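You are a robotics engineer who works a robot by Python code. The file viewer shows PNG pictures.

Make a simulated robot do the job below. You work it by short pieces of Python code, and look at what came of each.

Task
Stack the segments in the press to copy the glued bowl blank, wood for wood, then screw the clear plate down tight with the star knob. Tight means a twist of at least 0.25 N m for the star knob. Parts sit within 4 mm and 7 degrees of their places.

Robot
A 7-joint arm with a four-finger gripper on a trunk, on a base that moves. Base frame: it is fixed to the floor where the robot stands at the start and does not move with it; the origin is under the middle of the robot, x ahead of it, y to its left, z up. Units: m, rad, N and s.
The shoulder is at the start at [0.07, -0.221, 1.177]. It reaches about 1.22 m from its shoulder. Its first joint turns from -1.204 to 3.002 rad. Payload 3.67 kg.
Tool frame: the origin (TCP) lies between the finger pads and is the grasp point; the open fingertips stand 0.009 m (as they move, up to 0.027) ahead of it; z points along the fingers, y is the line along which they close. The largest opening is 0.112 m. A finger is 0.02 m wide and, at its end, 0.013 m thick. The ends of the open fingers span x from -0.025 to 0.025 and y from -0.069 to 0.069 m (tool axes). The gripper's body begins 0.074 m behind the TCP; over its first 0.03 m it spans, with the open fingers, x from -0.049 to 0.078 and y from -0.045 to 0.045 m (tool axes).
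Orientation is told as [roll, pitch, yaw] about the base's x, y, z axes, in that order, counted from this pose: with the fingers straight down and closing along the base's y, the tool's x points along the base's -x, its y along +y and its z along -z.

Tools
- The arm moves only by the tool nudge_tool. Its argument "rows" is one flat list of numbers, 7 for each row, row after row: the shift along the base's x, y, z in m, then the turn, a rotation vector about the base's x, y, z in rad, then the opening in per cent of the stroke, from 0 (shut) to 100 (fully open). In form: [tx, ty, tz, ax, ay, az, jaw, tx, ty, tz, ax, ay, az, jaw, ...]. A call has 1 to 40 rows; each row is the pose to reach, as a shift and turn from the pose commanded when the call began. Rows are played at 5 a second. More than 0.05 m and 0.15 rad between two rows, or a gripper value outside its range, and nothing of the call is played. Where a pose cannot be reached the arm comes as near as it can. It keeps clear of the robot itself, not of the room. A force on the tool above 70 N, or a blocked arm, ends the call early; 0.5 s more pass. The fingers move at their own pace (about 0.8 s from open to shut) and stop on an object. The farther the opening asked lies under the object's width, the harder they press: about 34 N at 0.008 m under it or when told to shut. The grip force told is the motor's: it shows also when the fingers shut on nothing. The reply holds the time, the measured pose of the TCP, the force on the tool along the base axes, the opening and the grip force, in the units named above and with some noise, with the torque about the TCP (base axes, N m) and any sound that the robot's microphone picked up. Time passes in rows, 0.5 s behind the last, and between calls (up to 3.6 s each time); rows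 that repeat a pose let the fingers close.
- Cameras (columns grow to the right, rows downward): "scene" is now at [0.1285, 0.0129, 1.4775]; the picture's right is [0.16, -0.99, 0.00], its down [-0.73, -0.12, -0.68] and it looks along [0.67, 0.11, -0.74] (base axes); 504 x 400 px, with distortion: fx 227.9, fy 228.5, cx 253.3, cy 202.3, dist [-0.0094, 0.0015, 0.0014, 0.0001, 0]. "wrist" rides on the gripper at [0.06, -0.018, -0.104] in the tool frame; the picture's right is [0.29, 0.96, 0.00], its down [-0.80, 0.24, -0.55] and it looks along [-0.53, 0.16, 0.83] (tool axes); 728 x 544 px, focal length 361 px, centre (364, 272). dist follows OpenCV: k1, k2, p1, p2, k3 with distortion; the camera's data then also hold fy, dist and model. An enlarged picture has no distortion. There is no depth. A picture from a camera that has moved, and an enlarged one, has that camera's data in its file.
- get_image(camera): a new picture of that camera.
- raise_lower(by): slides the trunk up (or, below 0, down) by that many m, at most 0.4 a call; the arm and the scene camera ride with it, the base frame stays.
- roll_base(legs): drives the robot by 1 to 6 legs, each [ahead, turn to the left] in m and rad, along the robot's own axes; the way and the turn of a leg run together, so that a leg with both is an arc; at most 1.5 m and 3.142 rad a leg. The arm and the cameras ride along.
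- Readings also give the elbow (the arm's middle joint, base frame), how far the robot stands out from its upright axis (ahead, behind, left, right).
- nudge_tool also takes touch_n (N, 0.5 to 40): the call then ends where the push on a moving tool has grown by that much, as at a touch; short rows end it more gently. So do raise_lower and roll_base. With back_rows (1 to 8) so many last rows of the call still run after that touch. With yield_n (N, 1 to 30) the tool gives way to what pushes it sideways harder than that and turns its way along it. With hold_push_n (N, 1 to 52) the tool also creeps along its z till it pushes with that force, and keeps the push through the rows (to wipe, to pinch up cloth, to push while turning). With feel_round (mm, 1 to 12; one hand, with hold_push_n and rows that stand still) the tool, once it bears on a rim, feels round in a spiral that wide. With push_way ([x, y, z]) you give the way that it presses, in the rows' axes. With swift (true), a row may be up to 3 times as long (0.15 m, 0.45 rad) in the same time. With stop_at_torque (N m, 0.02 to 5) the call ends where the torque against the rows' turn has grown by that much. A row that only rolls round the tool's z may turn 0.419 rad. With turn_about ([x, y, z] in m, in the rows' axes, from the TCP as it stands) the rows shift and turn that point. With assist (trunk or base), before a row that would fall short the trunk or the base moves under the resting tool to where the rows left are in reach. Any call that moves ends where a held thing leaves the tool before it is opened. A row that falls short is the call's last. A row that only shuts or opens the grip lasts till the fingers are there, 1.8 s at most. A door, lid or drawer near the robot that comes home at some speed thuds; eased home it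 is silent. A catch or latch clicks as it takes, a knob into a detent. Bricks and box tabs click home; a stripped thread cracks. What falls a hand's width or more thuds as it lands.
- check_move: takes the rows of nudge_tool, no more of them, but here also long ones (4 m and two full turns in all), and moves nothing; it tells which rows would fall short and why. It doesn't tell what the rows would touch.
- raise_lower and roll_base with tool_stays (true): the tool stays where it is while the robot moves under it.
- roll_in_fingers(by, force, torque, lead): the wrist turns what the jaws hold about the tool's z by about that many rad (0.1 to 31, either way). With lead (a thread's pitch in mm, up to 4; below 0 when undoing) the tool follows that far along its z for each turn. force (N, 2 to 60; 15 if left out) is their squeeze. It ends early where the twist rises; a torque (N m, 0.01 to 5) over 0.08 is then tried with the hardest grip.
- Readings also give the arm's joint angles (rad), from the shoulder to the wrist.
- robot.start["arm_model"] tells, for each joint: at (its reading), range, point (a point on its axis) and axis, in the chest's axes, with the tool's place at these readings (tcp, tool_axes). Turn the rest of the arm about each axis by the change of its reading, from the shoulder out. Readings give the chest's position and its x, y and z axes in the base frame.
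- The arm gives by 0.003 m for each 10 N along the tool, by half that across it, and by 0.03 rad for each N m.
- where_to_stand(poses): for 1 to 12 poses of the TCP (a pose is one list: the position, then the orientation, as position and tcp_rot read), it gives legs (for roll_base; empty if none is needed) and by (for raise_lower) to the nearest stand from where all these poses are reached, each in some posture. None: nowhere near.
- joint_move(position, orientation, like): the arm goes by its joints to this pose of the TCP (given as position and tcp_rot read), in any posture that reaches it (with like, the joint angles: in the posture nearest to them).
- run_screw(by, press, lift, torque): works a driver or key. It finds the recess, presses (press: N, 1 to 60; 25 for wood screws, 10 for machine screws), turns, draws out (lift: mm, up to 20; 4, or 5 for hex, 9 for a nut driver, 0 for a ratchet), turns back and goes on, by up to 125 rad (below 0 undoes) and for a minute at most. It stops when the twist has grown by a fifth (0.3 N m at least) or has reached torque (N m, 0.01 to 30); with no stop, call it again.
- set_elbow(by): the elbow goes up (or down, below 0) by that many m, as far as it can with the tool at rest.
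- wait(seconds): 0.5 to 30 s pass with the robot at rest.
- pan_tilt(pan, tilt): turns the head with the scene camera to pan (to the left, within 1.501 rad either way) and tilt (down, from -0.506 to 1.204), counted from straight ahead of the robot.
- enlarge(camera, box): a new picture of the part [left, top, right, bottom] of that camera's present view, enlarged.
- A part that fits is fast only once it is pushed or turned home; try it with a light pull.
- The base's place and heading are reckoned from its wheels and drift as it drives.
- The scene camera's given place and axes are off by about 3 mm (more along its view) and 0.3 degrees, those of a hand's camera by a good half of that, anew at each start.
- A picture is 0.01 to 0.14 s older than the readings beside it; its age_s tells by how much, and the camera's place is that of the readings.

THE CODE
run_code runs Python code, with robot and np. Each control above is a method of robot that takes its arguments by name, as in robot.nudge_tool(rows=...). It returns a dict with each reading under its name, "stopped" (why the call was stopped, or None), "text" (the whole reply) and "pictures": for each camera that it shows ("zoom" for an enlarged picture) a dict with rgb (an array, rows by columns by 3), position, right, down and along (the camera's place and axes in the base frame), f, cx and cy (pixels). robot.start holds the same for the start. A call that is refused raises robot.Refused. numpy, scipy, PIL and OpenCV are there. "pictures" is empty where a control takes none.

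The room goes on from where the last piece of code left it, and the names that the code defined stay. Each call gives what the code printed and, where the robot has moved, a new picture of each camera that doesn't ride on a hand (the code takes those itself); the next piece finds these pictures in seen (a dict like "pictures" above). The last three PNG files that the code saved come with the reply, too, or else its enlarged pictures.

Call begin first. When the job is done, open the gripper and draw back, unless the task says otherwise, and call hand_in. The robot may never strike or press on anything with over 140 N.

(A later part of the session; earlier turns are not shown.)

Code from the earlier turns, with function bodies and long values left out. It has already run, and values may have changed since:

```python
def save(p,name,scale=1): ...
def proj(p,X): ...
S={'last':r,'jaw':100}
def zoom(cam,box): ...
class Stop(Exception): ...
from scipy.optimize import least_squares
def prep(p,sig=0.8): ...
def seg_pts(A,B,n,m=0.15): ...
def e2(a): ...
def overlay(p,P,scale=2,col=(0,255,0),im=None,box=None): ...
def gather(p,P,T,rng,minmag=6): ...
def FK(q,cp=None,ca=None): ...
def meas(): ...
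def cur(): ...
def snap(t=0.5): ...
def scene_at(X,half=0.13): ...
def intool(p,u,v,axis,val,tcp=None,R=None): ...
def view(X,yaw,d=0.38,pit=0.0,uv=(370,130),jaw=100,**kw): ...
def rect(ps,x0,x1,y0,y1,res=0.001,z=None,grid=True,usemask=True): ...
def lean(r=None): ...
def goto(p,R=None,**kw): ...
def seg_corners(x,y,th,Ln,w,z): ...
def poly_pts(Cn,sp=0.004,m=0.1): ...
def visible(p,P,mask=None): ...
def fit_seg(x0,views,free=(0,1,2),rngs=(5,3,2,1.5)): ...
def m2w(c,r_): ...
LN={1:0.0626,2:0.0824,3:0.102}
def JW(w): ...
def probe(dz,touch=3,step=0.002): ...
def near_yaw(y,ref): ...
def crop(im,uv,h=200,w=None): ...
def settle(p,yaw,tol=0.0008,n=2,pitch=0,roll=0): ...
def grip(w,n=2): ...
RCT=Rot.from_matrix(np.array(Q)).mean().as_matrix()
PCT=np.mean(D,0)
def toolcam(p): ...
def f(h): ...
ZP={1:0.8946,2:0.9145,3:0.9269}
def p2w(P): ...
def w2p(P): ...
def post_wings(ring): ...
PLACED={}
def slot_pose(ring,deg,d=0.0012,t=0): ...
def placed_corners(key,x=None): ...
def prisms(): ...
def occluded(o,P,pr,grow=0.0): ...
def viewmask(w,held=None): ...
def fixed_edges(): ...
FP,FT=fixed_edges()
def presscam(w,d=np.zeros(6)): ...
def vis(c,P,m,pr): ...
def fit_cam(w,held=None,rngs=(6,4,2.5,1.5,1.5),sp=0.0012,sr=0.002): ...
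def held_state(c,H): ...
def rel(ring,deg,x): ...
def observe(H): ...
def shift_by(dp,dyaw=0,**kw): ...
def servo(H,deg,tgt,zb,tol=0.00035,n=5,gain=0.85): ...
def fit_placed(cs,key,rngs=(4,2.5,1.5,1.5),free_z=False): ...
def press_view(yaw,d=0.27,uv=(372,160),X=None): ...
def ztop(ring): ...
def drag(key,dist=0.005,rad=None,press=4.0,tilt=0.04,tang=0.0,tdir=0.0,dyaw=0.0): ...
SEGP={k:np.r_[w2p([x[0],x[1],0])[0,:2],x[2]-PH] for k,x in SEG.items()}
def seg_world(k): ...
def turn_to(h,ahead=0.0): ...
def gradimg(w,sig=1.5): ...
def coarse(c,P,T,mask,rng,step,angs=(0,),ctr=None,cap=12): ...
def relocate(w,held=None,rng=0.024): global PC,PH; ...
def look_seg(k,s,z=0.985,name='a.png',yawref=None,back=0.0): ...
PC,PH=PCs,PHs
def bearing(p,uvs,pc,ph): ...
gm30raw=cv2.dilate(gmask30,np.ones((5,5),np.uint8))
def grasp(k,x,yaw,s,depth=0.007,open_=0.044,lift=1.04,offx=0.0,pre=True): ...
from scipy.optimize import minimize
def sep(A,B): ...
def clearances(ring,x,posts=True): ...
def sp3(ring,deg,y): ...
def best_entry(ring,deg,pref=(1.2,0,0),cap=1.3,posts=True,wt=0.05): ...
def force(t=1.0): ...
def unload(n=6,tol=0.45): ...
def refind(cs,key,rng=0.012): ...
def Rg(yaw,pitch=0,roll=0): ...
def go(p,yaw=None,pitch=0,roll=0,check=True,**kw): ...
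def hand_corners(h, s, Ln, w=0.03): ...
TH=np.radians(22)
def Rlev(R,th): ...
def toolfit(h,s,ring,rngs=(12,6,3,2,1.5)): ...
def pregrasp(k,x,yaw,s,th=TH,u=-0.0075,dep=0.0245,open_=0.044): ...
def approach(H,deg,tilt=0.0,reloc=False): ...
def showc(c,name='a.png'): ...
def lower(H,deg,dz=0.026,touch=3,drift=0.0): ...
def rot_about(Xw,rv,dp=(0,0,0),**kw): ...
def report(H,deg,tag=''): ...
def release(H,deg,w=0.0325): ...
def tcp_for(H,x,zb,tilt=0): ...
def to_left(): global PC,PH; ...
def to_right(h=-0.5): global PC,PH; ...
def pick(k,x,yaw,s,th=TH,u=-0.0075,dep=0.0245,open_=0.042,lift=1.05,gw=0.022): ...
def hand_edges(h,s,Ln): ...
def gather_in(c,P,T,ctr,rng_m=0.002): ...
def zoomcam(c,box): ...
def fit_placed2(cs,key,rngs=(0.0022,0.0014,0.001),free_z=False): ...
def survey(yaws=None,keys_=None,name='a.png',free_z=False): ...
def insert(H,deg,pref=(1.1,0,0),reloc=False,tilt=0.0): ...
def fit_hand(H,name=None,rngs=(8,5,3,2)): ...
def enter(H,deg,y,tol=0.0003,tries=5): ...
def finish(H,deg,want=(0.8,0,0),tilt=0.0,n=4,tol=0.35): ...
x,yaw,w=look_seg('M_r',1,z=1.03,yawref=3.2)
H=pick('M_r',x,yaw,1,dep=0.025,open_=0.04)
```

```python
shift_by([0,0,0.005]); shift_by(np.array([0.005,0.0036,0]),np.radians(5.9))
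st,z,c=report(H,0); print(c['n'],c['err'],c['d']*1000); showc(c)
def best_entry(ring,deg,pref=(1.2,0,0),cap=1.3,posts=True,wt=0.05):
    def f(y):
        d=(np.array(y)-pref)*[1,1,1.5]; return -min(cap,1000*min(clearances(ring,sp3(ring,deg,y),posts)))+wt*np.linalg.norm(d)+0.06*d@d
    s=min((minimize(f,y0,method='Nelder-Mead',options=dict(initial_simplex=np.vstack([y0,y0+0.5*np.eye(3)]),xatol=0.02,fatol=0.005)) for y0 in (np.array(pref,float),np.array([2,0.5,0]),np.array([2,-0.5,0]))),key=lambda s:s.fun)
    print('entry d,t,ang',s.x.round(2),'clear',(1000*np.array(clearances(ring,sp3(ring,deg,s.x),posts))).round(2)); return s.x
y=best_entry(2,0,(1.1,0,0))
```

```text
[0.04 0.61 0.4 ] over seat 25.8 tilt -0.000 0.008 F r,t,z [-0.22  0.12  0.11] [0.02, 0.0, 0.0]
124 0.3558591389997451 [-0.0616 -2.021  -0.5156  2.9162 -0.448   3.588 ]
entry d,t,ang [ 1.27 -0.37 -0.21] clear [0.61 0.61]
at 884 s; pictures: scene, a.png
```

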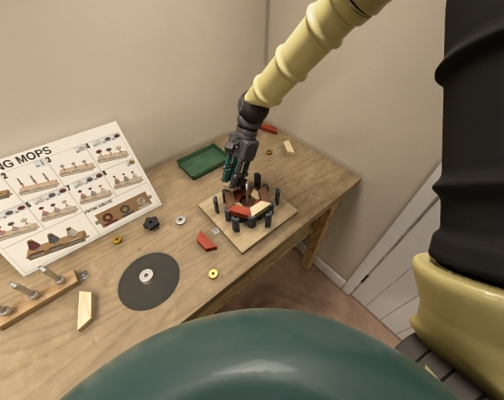

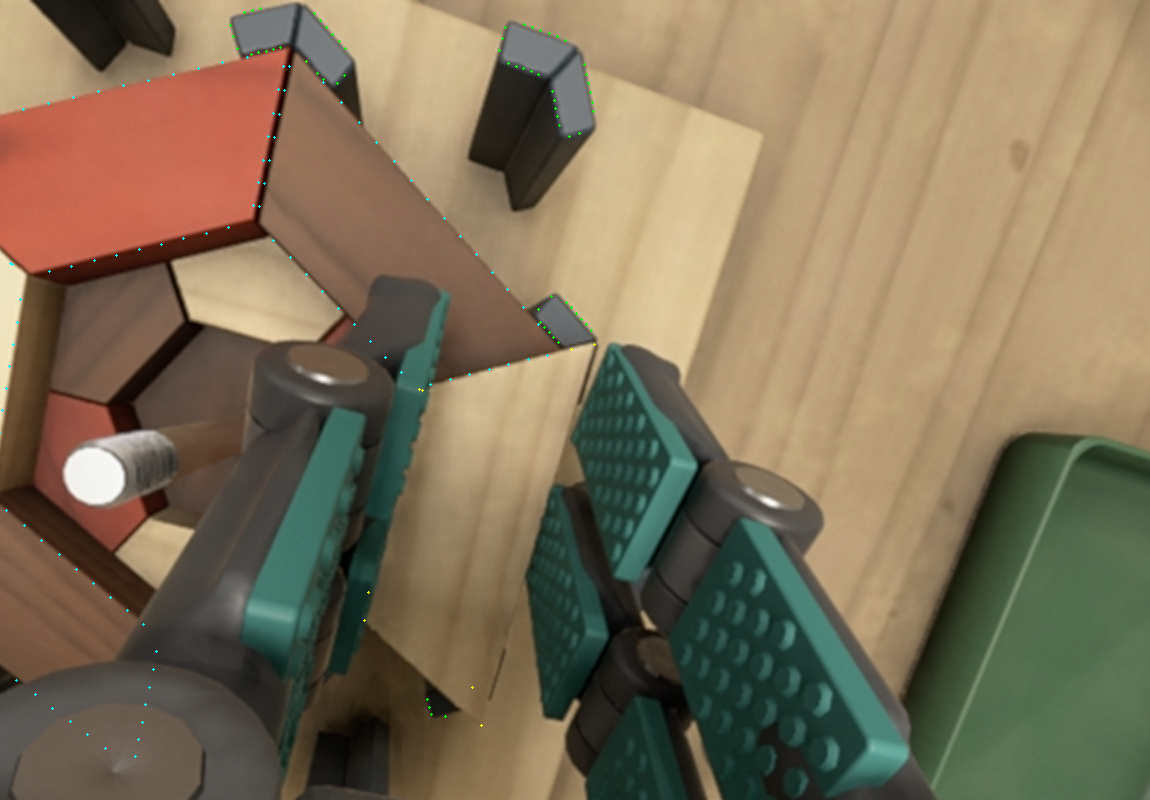

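```python
def landmarks():
    P=[FP];T=[FT]
    for k in range(4):
        p_,t_=seg_pts(0.1239*2**.5*e2(np.pi/4+k*np.pi/2)+[0,0,0.8603],0.1239*2**.5*e2(np.pi/4+(k+1)*np.pi/2)+[0,0,0.8603],12,0.04); P.append(p_);T.append(t_)
    for k in PLACED:
        C=placed_corners(k)
        for i in (0,2):
            p_,t_=seg_pts(C[i],C[i+1],7 if i==0 else 5,0.2); P.append(p_);T.append(t_)
    return np.vstack(P),np.vstack(T)
def fit_cam(w,held=None,rngs=(6,4,2.5,1.5,1.5),sp=0.0012,sr=0.002):
    m=viewmask(w,held); pr=prisms(); d=np.zeros(6); LP,LT=landmarks() if held is not None else (FP,FT)
    for rng in rngs:
        c=presscam(w,d); v=vis(c,LP,m,pr); P=LP[v]; q,n,ok=gather(c,P,LT[v],rng,4); P,q,n=P[ok],q[ok],n[ok]
        f=lambda d: np.r_[((proj(presscam(w,d),P)-q)*n).sum(1),d[:3]/sp,d[3:]/sr]
        s=least_squares(f,d,x_scale=0.001,loss='soft_l1',f_scale=0.6,max_nfev=12); d=s.x
    c=presscam(w,d); c['mask']=m; c['err']=np.median(abs(s.fun[:-6])); c['n']=len(P); c['P']=P; c['d']=d
    Rc=np.array([c['right'],c['down'],c['along']]).T; c['Rt']=Rc@RCT.T; c['pt']=c['position']-c['Rt']@PCT
    return c
H['h']=np.array([-0.0078,0.0005,0.0245,0,0,TH]); fit_hand(H,'b.png',rngs=(5,3,2))
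c=enter(H,0,y)
```

```text
in hand [-8.58  0.43 24.41 -0.14  0.58] err 0.65 n 46
  servo [-0.07  0.3   0.37] zb 0.9218 err 0.35 n 188 F [0.02, -0.06, -0.49]
  servo [-1.02 -1.89  0.64] zb 0.9144 err 0.29 n 51 F [-0.02, 0.32, -0.4]
Traceback (most recent call last):
  File "code85", line 21, in <module>
    c=enter(H,0,y)
  File "code81", line 16, in enter
    st,z,c=servo(H,deg,tg,ztop(ring)+0.0006,tol=tol,n=6,gain=0.7)
           ~~~~~^^^^^^^^^^^^^^^^^^^^^^^^^^^^^^^^^^^^^^^^^^^^^^^^^
  File "code38", line 11, in servo
    if c['n']<60 or c['err']>0.6 or np.linalg.norm(e[:2])>0.012: raise Stop('poor fit')
                                                                 ^^^^^^^^^^^^^^^^^^^^^^
Stop: poor fit
at 886 s; pictures: scene, b.png
```

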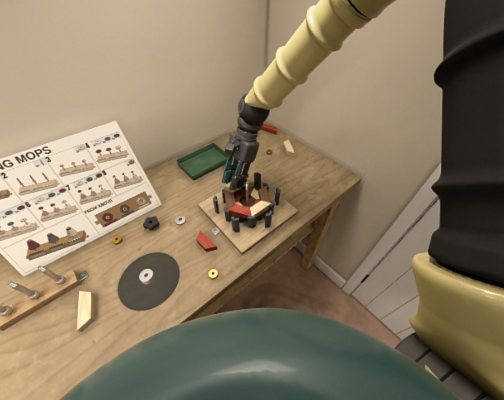

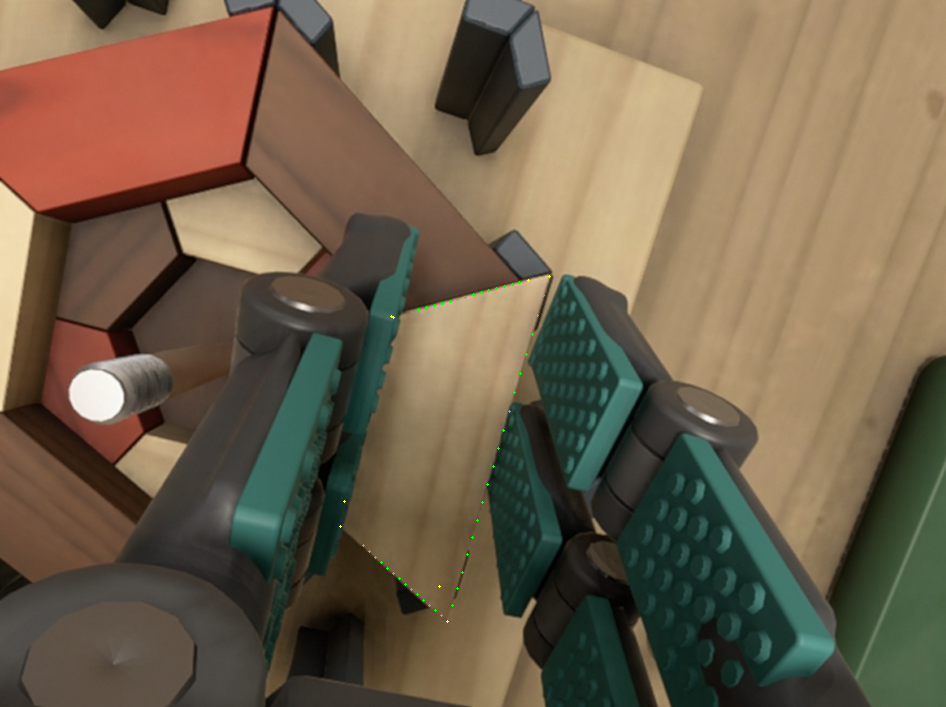

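```python
def fit_cam1(w,held,d0,rngs,sp,sr):
    m=viewmask(w,held); pr=prisms(); d=d0.copy(); LP,LT=landmarks() if held is not None else (FP,FT)
    for rng in rngs:
        c=presscam(w,d); v=vis(c,LP,m,pr); P=LP[v]; q,n,ok=gather(c,P,LT[v],rng,4); P,q,n=P[ok],q[ok],n[ok]
        f=lambda d: np.r_[((proj(presscam(w,d),P)-q)*n).sum(1),d[:3]/sp,d[3:]/sr]
        s=least_squares(f,d,x_scale=0.001,loss='soft_l1',f_scale=0.6,max_nfev=12); d=s.x
    c=presscam(w,d); c['mask']=m; c['err']=np.median(abs(s.fun[:-6])); c['n']=len(P); c['P']=P; c['d']=d; c['frac']=len(P)/v.sum()
    Rc=np.array([c['right'],c['down'],c['along']]).T; c['Rt']=Rc@RCT.T; c['pt']=c['position']-c['Rt']@PCT
    return c
def fit_cam(w,held=None,rngs=(6,4,2.5,1.5,1.5),sp=0.0015,sr=0.002):
    c=fit_cam1(w,held,np.zeros(6),rngs,sp,sr)
    if c['frac']<0.55:
        c0=presscam(w); v=vis(c0,FP,c['mask'],prisms()); b,s2_=coarse(c0,FP[v],FT[v],c['mask'],0.006,0.0005)
        d=np.r_[-np.array([c0['right'],c0['down'],c0['along']])@[b[1],b[2],0],0,0,0]; c2=fit_cam1(w,held,d,(4,2.5,1.5,1.5),sp,sr)
        print('   refit %.2f -> %.2f'%(c['frac'],c2['frac']),b[1:3])
        if c2['frac']>c['frac']: c=c2
    return c
st,z,c=report(H,0); print(c['n'],c['frac'],c['err'],c['d']*1000); showc(c)
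```

```text
refit 0.34 -> 0.89 (np.float64(0.002000000000000007), np.float64(-0.003999999999999998))
 [1.3  0.6  0.42] over seat 20.4 tilt -0.003 0.008 F r,t,z [-0.08  0.05  0.  ] [0.0, -0.02, 0.0]
183 0.8883495145631068 0.3354562987631337 [-0.3279 -3.2099 -2.3388  3.0284 -0.0719  2.3325]
at 886 s; pictures: scene, a.png
```

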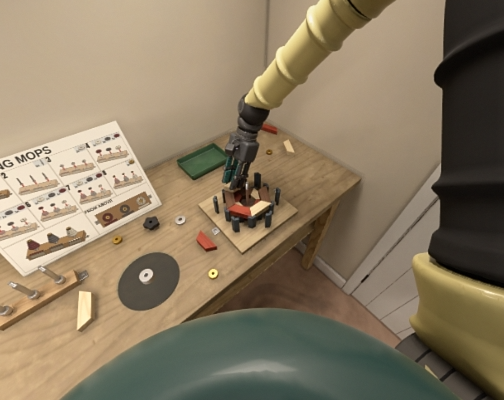

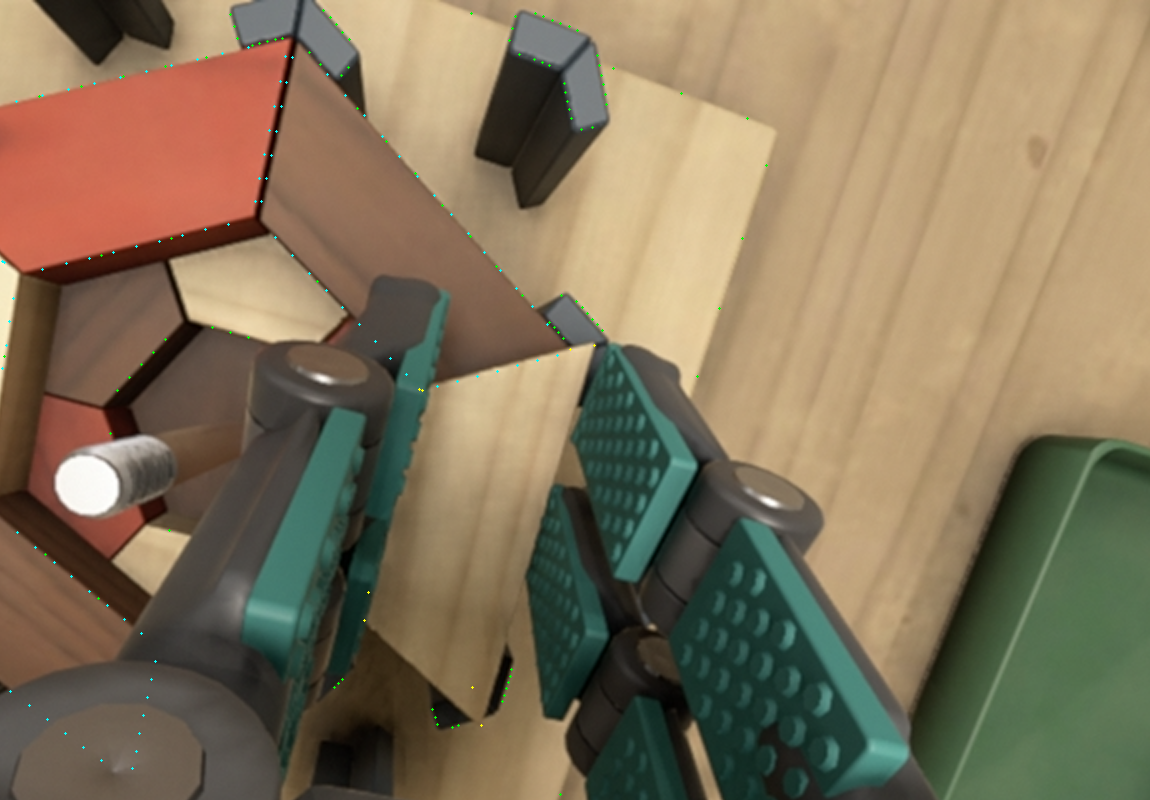

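```python
def observe(H):
    global PC
    w=snap(); c=fit_cam(w,hand_corners(H['h'],H['s'],LN[H['ring']])); st,zb,C=held_state(c,H); c['C']=C; c['w0']=w
    if c['frac']>0.6:
        c0=presscam(w); Rf=np.array([c['right'],c['down'],c['along']]).T; R0_=np.array([c0['right'],c0['down'],c0['along']]).T
        X=C.mean(0); o=c0['position']+R0_@Rf.T@(X-c['position']); PC=PC+0.5*(o-X)[:2]
    return st,zb,c
c=enter(H,0,y)
finish(H,0,(0.7,0.3,0)); release(H,0); cs=survey([-1.57,0.3],name='c.png')
```

```text
refit 0.43 -> 0.89 (np.float64(0.002000000000000007), np.float64(-0.003999999999999998))
  servo [1.29 0.6  0.41] zb 0.9164 err 0.36 n 182 F [0.03, 0.18, -0.21]
  servo [ 1.36 -0.16 -0.09] zb 0.9166 err 0.33 n 182 F [-0.16, 0.14, -0.79]
 entry [ 1.01 -0.37 -0.1 ] over seat 15.6 tilt -0.003 0.009 F r,t,z [ 0.21 -0.19 -0.18] [-0.06, -0.02, -0.01]
t 895.1 p [ 0.718  -0.0248  0.9383] rot [ 0.002  0.388 -1.576] F [0.2, 0.0, 1.6] T [-0.05, 0.03, 0.01] w 0.0299 g 29.8 stop: stopped in row 20: the force on the tool changed by as much as was asked; the commanded pose now lies on the row's line, as far along as the tool got
lowered [ 0.97 -1.61 -0.  ] bottom over seat -1.7 mm F r,t,z [0.14 0.63 1.04] [-0.03, 0.03, 0.03]
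 seat [ 0.97 -1.62 -0.01] over seat -1.7 tilt -0.000 0.007 F r,t,z [-0.33 -0.27  1.14] [-0.04, 0.03, -0.01]
 adj [ 0.34 -0.01 -0.  ] over seat -1.0 tilt -0.001 0.007 F r,t,z [-0.23  0.15  0.01] [0.0, -0.03, -0.01]
 adj [ 1.1   0.26 -0.04] over seat -1.3 tilt -0.000 0.008 F r,t,z [-0.17  0.23 -0.22] [-0.02, -0.01, -0.02]
 adj [ 1.07  0.26 -0.01] over seat -1.4 tilt -0.000 0.009 F r,t,z [ 0.41 -0.06 -0.24] [0.03, -0.03, -0.02]
 adj [0.71 0.42 0.01] over seat -0.8 tilt 0.001 0.006 F r,t,z [ 0.03 -0.46 -0.75] [-0.05, 0.02, 0.01]
  unload [-0.76 -1.08 -0.28]
before release [ 0.54  0.08 -0.03] over seat -1.1 tilt 0.001 0.008 F r,t,z [ 0.34  0.07 -0.6 ] [0.02, 0.02, 0.02]
open 0.0329 0.1 [0.36, 0.06, -0.33]
view err 0.18 n 308 [-1.7  1.1  0.9 -0.2  0.6 -0.5]
view err 0.21 n 301 [-1.3 -0.7 -0.1 -1.6 -0.2 -0.2]
(2, 120) R_g d,t,ang [0.7  0.11 0.22] z 0.9160 err 0.50 n 77
(2, 180) M_e d,t,ang [ 0.72 -0.7   0.03] z 0.9160 err 0.32 n 77
(2, 240) W_n d,t,ang [ 1.52 -1.29 -0.14] z 0.9160 err 0.52 n 77
(2, 60) W_o d,t,ang [0.6  0.02 0.05] z 0.9160 err 0.38 n 77
(2, 0) M_r d,t,ang [ 1.29  0.74 -0.15] z 0.9160 err 0.25 n 77
at 915 s; pictures: scene, a.png, c.png
```

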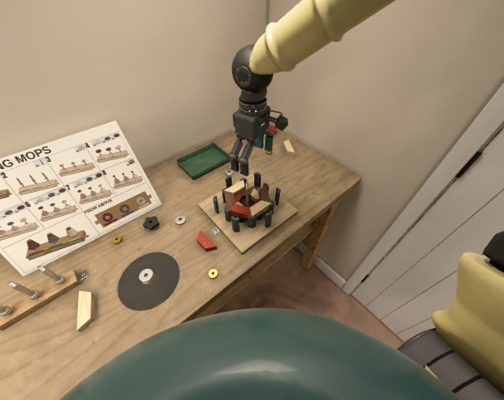

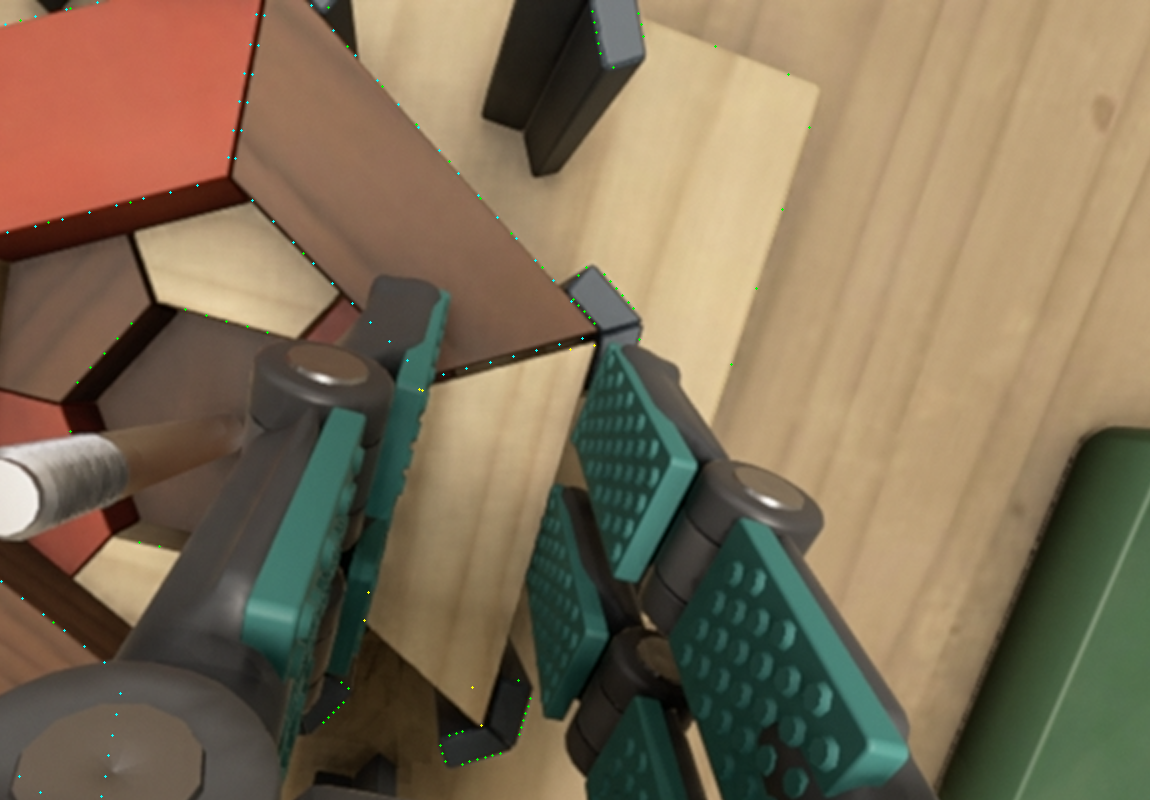

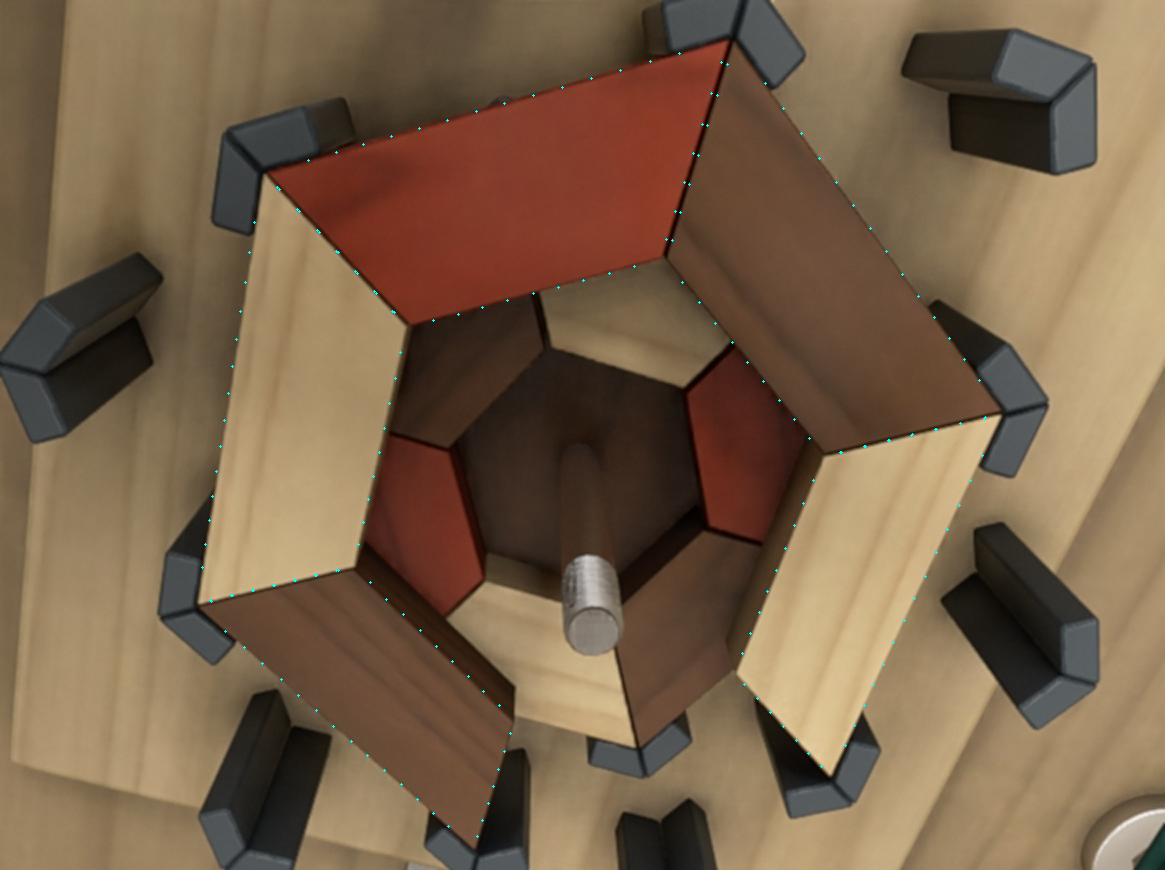

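```python
x,yaw,w=look_seg('R_p',-1,z=1.0,yawref=0.1,name='c.png')
H=pick('R_p',x,yaw,-1,dep=0.025)
c=insert(H,300,pref=(1.2,0.0,0))
finish(H,300,(0.7,0.0,0),n=3); release(H,300); cs=survey([0.5,2.1],name='c.png',free_z=True); save(scene_at(np.r_[PC,0.9],0.1),'b.png',2)
```

```text
R_p [ 0.6427  0.1572 -1.5112] shift [-1.1  3.7 -0.5] score 8.0/5.5 err 0.29 37 L,w [0.0816 0.0295] 
 q [2.581, 0.016, 0.675, 2.169, -0.632, -0.623, 0.548] elbow [0.3791, 0.0018, 1.5939] lean 0.0002
 pre-grip [-9.5 -0.6 25.  -2. ] err 0.25
 pre-grip [-7.  -0.5 24.5 -6.2] err 0.35
 pre-grip [-6.8 -0.1 26.8 -3.5] err 0.22
 pre-grip [-8.4  1.6 24.3  7.5] err 0.28
w 0.0298 g 29.4 [-0.5, 0.0, 1.1]
in hand [-8.19  0.45 24.11 -0.2  -0.04] err 0.29 n 42
entry d,t,ang [ 1.52 -0.16 -0.15] clear [0.91 0.99 0.91]
q [2.405, 0.271, 0.595, 1.824, -0.826, -1.293, -0.154] elbow [0.3717, -0.1468, 1.5226]
  high [ 0.08 -1.23 -0.36] 0.9363 0.26 188
  servo [-0.75  0.07  0.14] zb 0.9215 err 0.25 n 192 F [0.22, -0.34, -0.01]
  servo [ 1.63 -0.28  0.14] zb 0.9168 err 0.25 n 197 F [-0.12, 0.11, -0.12]
 entry [ 1.34 -0.26  0.15] over seat 16.0 tilt -0.000 0.001 F r,t,z [-0.12 -0.06  0.15] [-0.02, 0.02, 0.0]
t 946.3 p [ 0.6813 -0.0842  0.9384] rot [0.001 0.382 0.522] F [0.9, 0.5, 1.2] T [0.09, 0.01, 0.0] w 0.0298 g 30.2 stop: stopped in row 20: the force on the tool changed by as much as was asked; the commanded pose now lies on the row's line, as far along as the tool got
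lowered [ 1.14 -0.61  0.16] bottom over seat -1.4 mm F r,t,z [-0.5   0.26  0.81] [0.04, 0.04, 0.01]
 seat [ 1.12 -0.62  0.16] over seat -1.4 tilt 0.001 -0.001 F r,t,z [-0.53  0.46  0.76] [0.05, 0.02, 0.01]
 adj [ 1.04 -0.03  0.11] over seat -1.4 tilt 0.001 -0.000 F r,t,z [-0.94  0.52  0.61] [0.02, 0.01, -0.01]
before release [ 1.04 -0.06  0.11] over seat -1.4 tilt 0.001 -0.000 F r,t,z [-0.55 -0.07  0.46] [0.02, 0.02, 0.0]
open 0.0325 0.1 [0.18, 0.31, -0.09]
view err 0.18 n 281 [ 0.5 -0.2  1.  -0.9  0.   0. ]
view err 0.17 n 267 [-0.7 -0.3 -0.1 -1.2 -0.   1.3]
(2, 120) R_g d,t,ang [0.58 0.16 0.31] z 0.9157 err 0.42 n 77
(2, 180) M_e d,t,ang [ 0.68 -0.64  0.02] z 0.9159 err 0.33 n 77
(2, 240) W_n d,t,ang [ 1.37 -1.33  0.08] z 0.9160 err 0.51 n 76
(2, 60) W_o d,t,ang [ 0.69 -0.03  0.15] z 0.9160 err 0.53 n 77
(2, 0) M_r d,t,ang [ 1.37  0.66 -0.22] z 0.9159 err 0.39 n 77
(2, 300) R_p d,t,ang [ 0.91 -0.28  0.46] z 0.9155 err 0.58 n 77
at 961 s; pictures: scene, a.png, c.png, b.png
```

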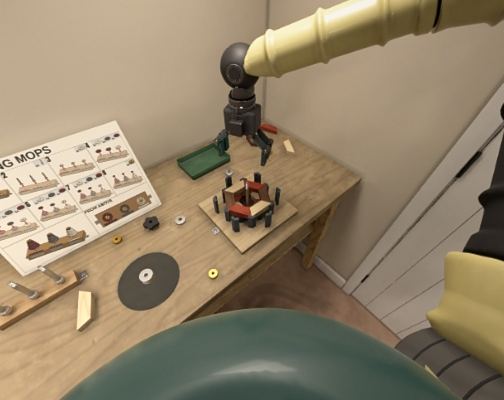

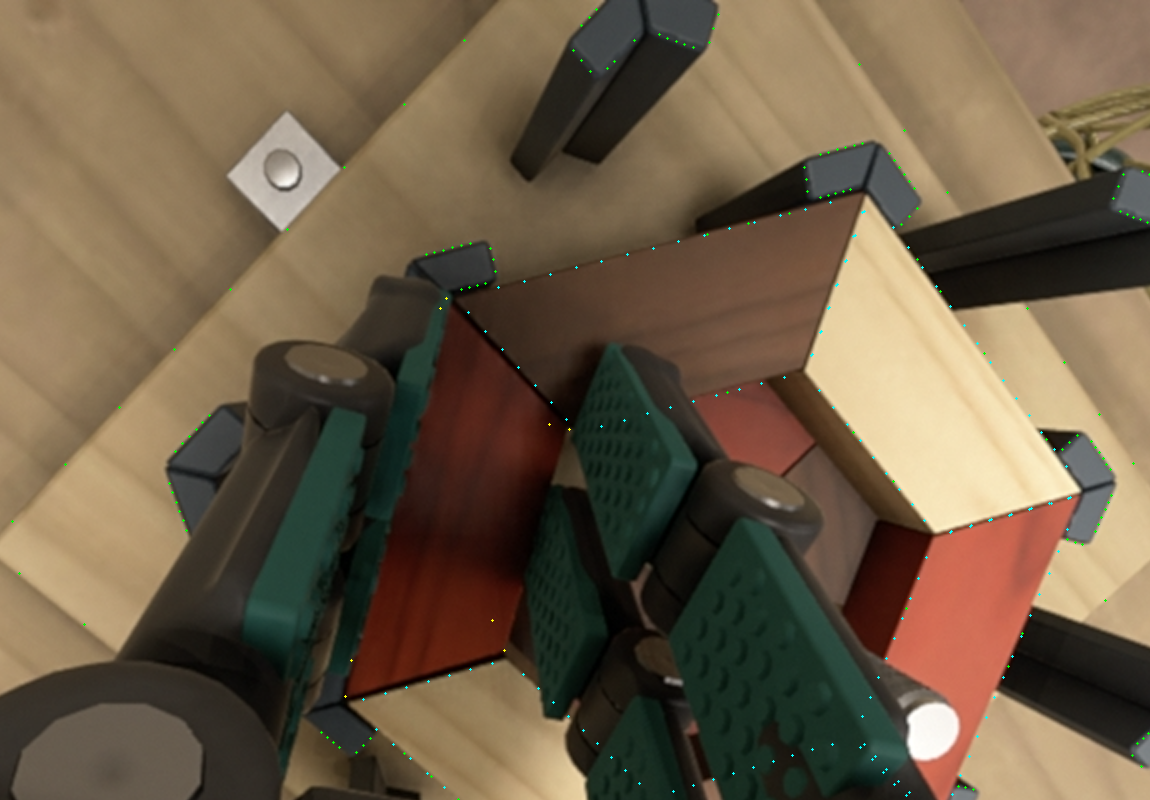

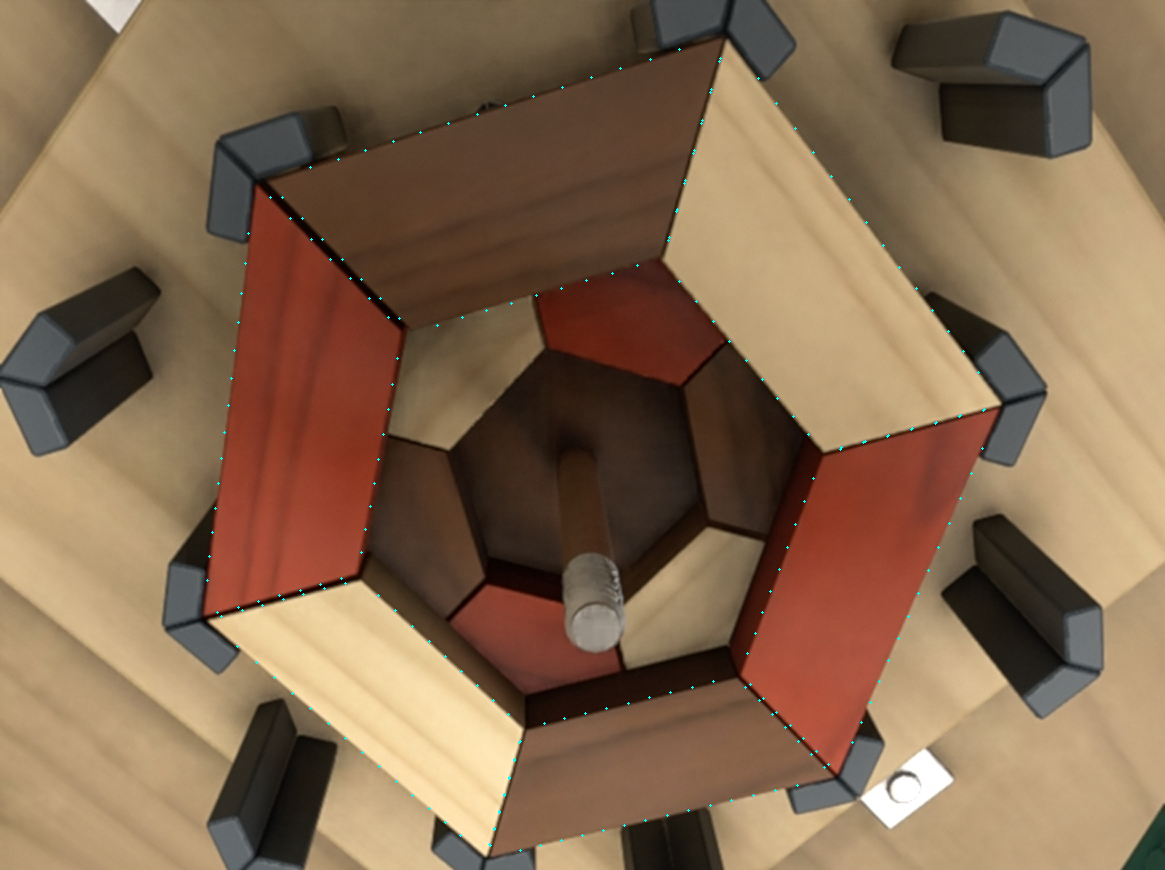

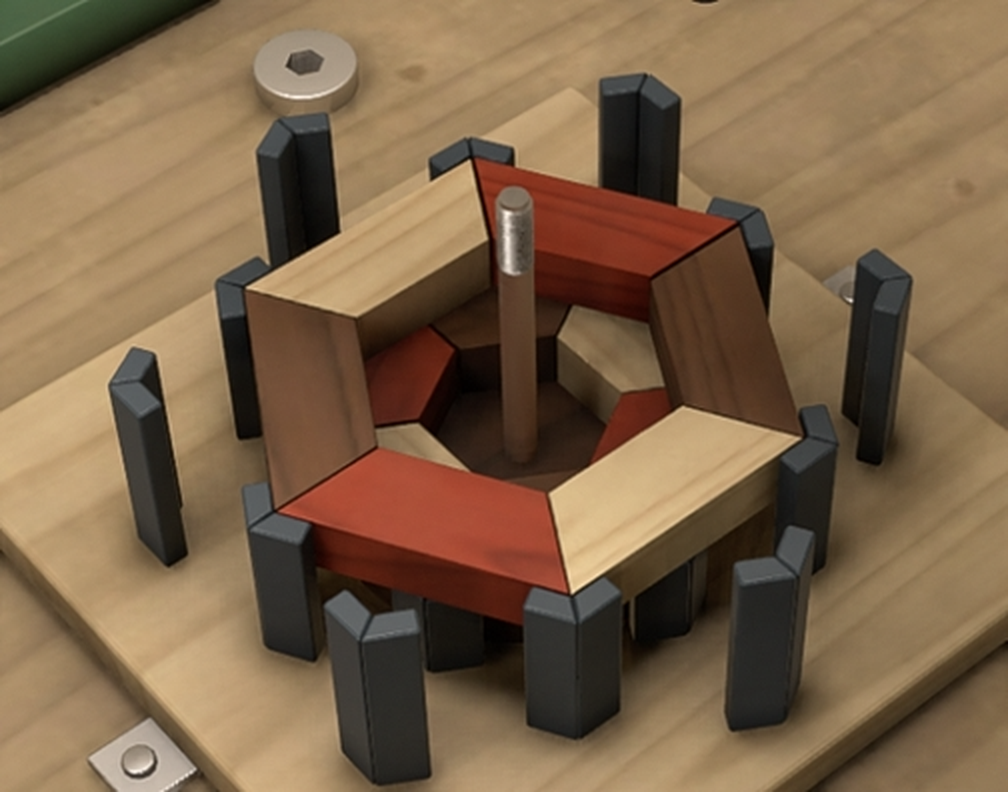

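```python
print(SEGP['M_d'],SEGP['W_a'],SEGP['R_b'])
x,yaw,w=look_seg('M_d',-1,z=1.0,yawref=-0.5,name='c.png',back=0.01)
print(w2p([x[0],x[1],0]))
H=pick('M_d',x,yaw,-1,th=0.0,u=0.0,dep=0.0155,gw=0.023)
approach(H,270)
st,z,c=report(H,270); print(c['n'],c['frac'],c['err']); showc(c)
```

```text
[ 0.1535 -0.3644 -2.1154] [ 0.3113 -0.2799 -1.8783] [ 0.3185 -0.4072  1.8988]
M_d [ 0.8145 -0.3969 -2.1203] shift [ 0.7 -0.7  0.1] score 8.0/5.9 err 0.23 37 L,w [0.1029 0.0302] 
 q [2.142, 0.419, 0.449, 1.18, -0.67, -1.133, 0.276] elbow [0.38, -0.2449, 1.4022] lean 0.0006
[[ 0.1542 -0.3651  0.    ]]
 pre-grip [  2.2   0.4  15.7 -10.2] err 0.14
 pre-grip [ 0.5  0.7 15.7 -2.1] err 0.12
w 0.0299 g 26.2 [-1.3, -0.6, 0.5]
in hand [-1.28  0.49 15.08 -0.08 -0.72] err 0.26 n 40
q [2.513, 0.445, 0.506, 1.988, -0.838, -0.915, 0.304] elbow [0.2776, -0.1983, 1.533]
  high [-0.78  3.12 -0.13] 0.9557 0.29 156
 [ 0.39  0.32 -0.15] over seat 25.9 tilt 0.004 0.001 F r,t,z [ 0.14 -0.17 -0.22] [0.02, 0.01, 0.03]
151 0.8388888888888889 0.29542750794116934
at 985 s; pictures: scene, c.png, b.png, a.png
```

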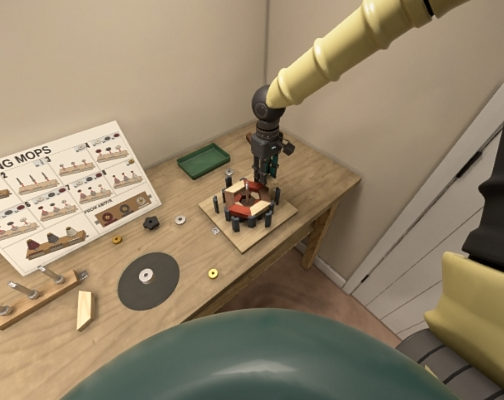

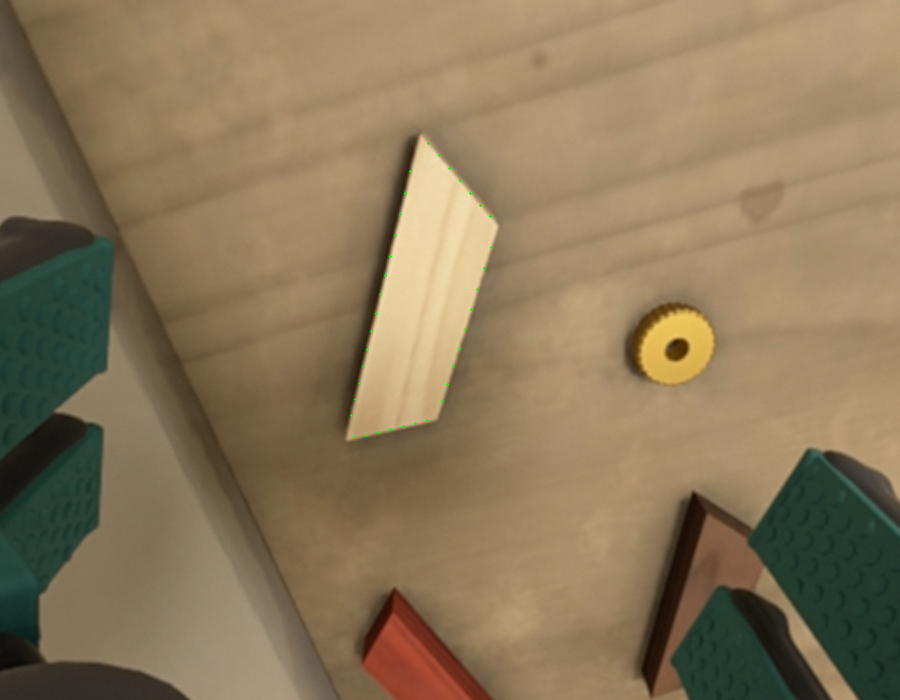

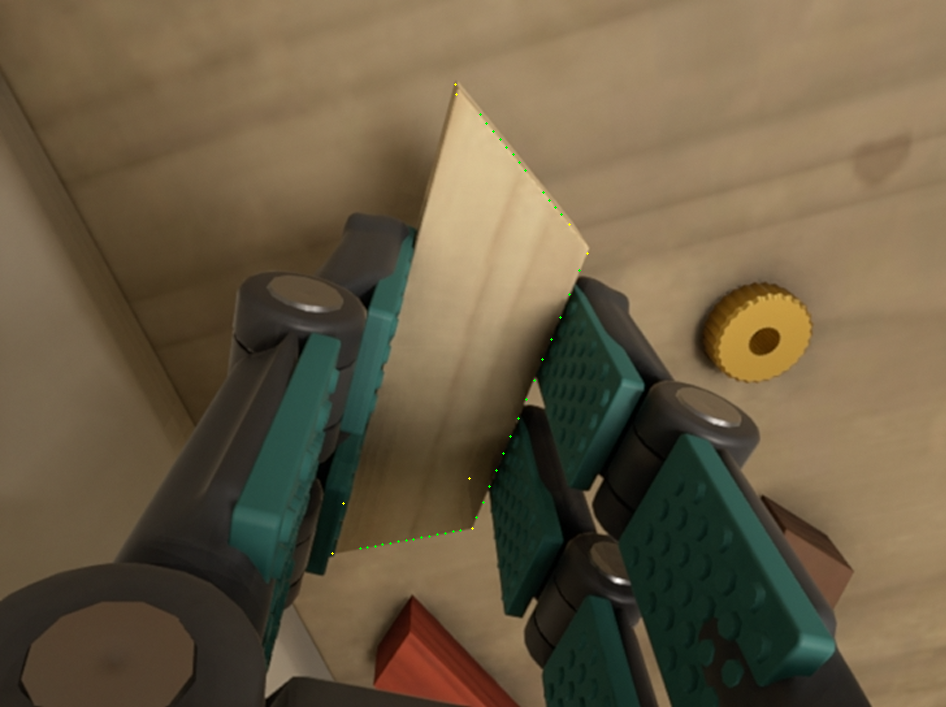

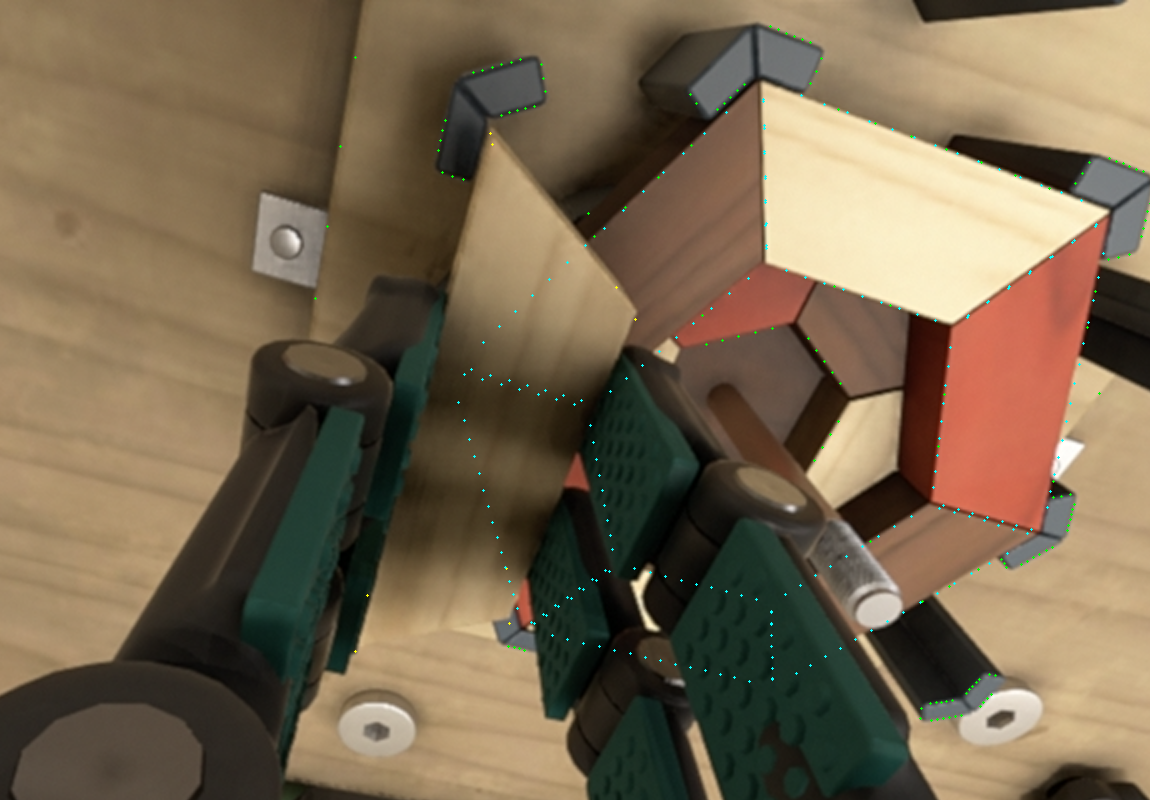

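```python
def hand_edges(h,s,Ln):
    C=hand_corners(h,s,Ln); P=[];T=[]
    def add(A,B,n,m0,m1):
        t=np.linspace(m0,m1,n)[:,None]; P.append(A+t*(B-A)); T.append(np.tile((B-A)/np.linalg.norm(B-A),(n,1)))
    m0,m1=(0.2,0.92) if s<0 else (0.06,0.8)
    nn=np.cross(C[3]-C[0],C[4]-C[0]); nn*=np.sign(nn@(C[0]-C.mean(0)))
    if nn@(PCT-C[0])>0: add(C[4],C[7],14,m0,m1)
    else: add(C[0],C[3],14,m0,m1)
    add(C[1],C[2],14,m0,m1)
    if s<0: add(C[3],C[2],14,0.05,0.95)
    else: add(C[0],C[1],18,0.05,0.95)
    return np.vstack(P),np.vstack(T)
def fit_hand(H,name=None,rngs=(8,5,3,2)):
    zz=zoom('wrist',[240,20,520,410]); tz=toolcam(zz); tz['sm']=prep(zz,0.8); t0=toolcam({'f':361.,'cx':364.,'cy':272.}); h=H['h'].copy(); h[1]=0.0005; h0=h.copy(); Ln=LN[H['ring']]
    sig=np.array([0.002,0.00008,0.0004,0.002,0.004]); E=lambda y: hand_edges(np.r_[y,h[5]],H['s'],Ln)
    for j,rng in enumerate(rngs):
        P,T=E(h[:5]); q,n,ok=gather(tz,P,T,rng,1.5); uv=proj(t0,P).astype(int)
        if j>0:   # near end: outermost edge = silhouette
            ctr=hand_corners(h,H['s'],Ln).mean(0); q1,n1,ok1=gather_in(tz,P[:14],T[:14],2*P[:14].mean(0)-ctr,0.0012); q[:14],n[:14],ok[:14]=q1,n1,ok1
        ok[:28]&=(gm30raw[np.clip(uv[:,1],0,543),np.clip(uv[:,0],0,727)]>0)[:28]
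        def f(y):
            e=((proj(tz,E(y)[0][ok])-q[ok])*n[ok]).sum(1); e=np.sign(e)*np.sqrt(2*(np.sqrt(1+e*e)-1))*0.5
            return np.r_[e,(y-h0[:5])/sig]
        s=least_squares(f,h[:5],x_scale=sig,max_nfev=25); h[:5]=s.x
    print('in hand',(h[:5]*1000).round(2),'err %.2f n %d'%(2*np.median(abs(s.fun[:-5])),ok.sum())); H['h']=h
    if name: im=overlay(tz,E(h[:5])[0][ok],1.3); save({'rgb':overlay(tz,hand_corners(h,H['s'],Ln),1.3,(255,255,0),im)},name)
H['h']=np.array([0.0003,0.0005,0.0152,0,0,0]); fit_hand(H,'b.png',rngs=(5,3,2,2))
def enter3(H,deg,pref=(1.3,0,0),tries=5):
    nb=[k for k in PLACED if k[0]==3 and (k[1]-deg)%360 in(60,300)]
    if nb:
        y1=best_entry(3,deg,pref=(-1.5,0,0),posts=False,cap=1.6)
        for a in range(tries):
            st,z,c=servo(H,deg,sp3(3,deg,y1),ztop(3)+0.001,tol=0.0005,n=4,gain=0.8)
            r=shift_by([0,0,-(z-ZP[3]-0.0012)],step=0.001,touch_n=1.8,ok=True); st,z,c=report(H,deg,' between')
            if z<ZP[3]+0.004: break
            shift_by([0,0,ztop(3)+0.001-z])
        else: showc(c); raise Stop('blocked by neighbours')
    y=best_entry(3,deg,pref=pref)
    for a in range(tries):
        st,z,c=servo(H,deg,sp3(3,deg,y),ZP[3]+0.0008,tol=0.00035,n=6,gain=0.7)
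        r=shift_by([0,0,-0.005],step=0.0007,touch_n=2.0,ok=True); st,z,c=report(H,deg,' entry')
        if z<ZP[3]-0.0028: break
        shift_by([0,0,0.002])
    else: showc(c); raise Stop('blocked at the posts')
    for i in range(4):
        r=shift_by([0,0,-(z-ztop(2)+0.0018)],step=0.0007,touch_n=1.6,ok=True); st,z,c=report(H,deg,' down')
        if z-ztop(2)<-0.0004: break
    showc(c); return c
c=enter3(H,270)
```

```text
in hand [-0.27  0.47 15.4   0.03 -0.17] err 0.27 n 39
entry d,t,ang [ 2.13 -0.   -0.01] clear [1.3]
  servo [ 0.39 -0.69 -0.16] zb 0.9416 err 0.30 n 154 F [0.02, 0.01, -0.39]
  servo [ 1.47 -1.62 -0.18] zb 0.9279 err 0.27 n 160 F [-0.41, -0.06, -0.68]
  servo [ 2.35 -0.22 -0.18] zb 0.9280 err 0.25 n 164 F [-0.08, -0.38, 0.04]
 entry [ 1.45  0.86 -0.2 ] over seat 6.9 tilt 0.003 0.002 F r,t,z [-0.04 -0.18 -0.66] [-0.02, 0.04, 0.01]
t 994.5 p [ 0.6598 -0.1031  0.9494] rot [ 0.004  0.002 -0.009] F [-0.3, -0.5, 1.2] T [-0.01, 0.02, 0.04] w 0.0299 g 26.4 stop: stopped in row 13: the force on the tool changed by as much as was asked; the commanded pose now lies on the row's line, as far along as the tool got
 down [ 2.    0.72 -0.17] over seat -1.1 tilt 0.002 0.001 F r,t,z [-0.1   0.15  0.89] [0.0, 0.01, -0.01]
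at 995 s; pictures: scene, b.png, a.png
```

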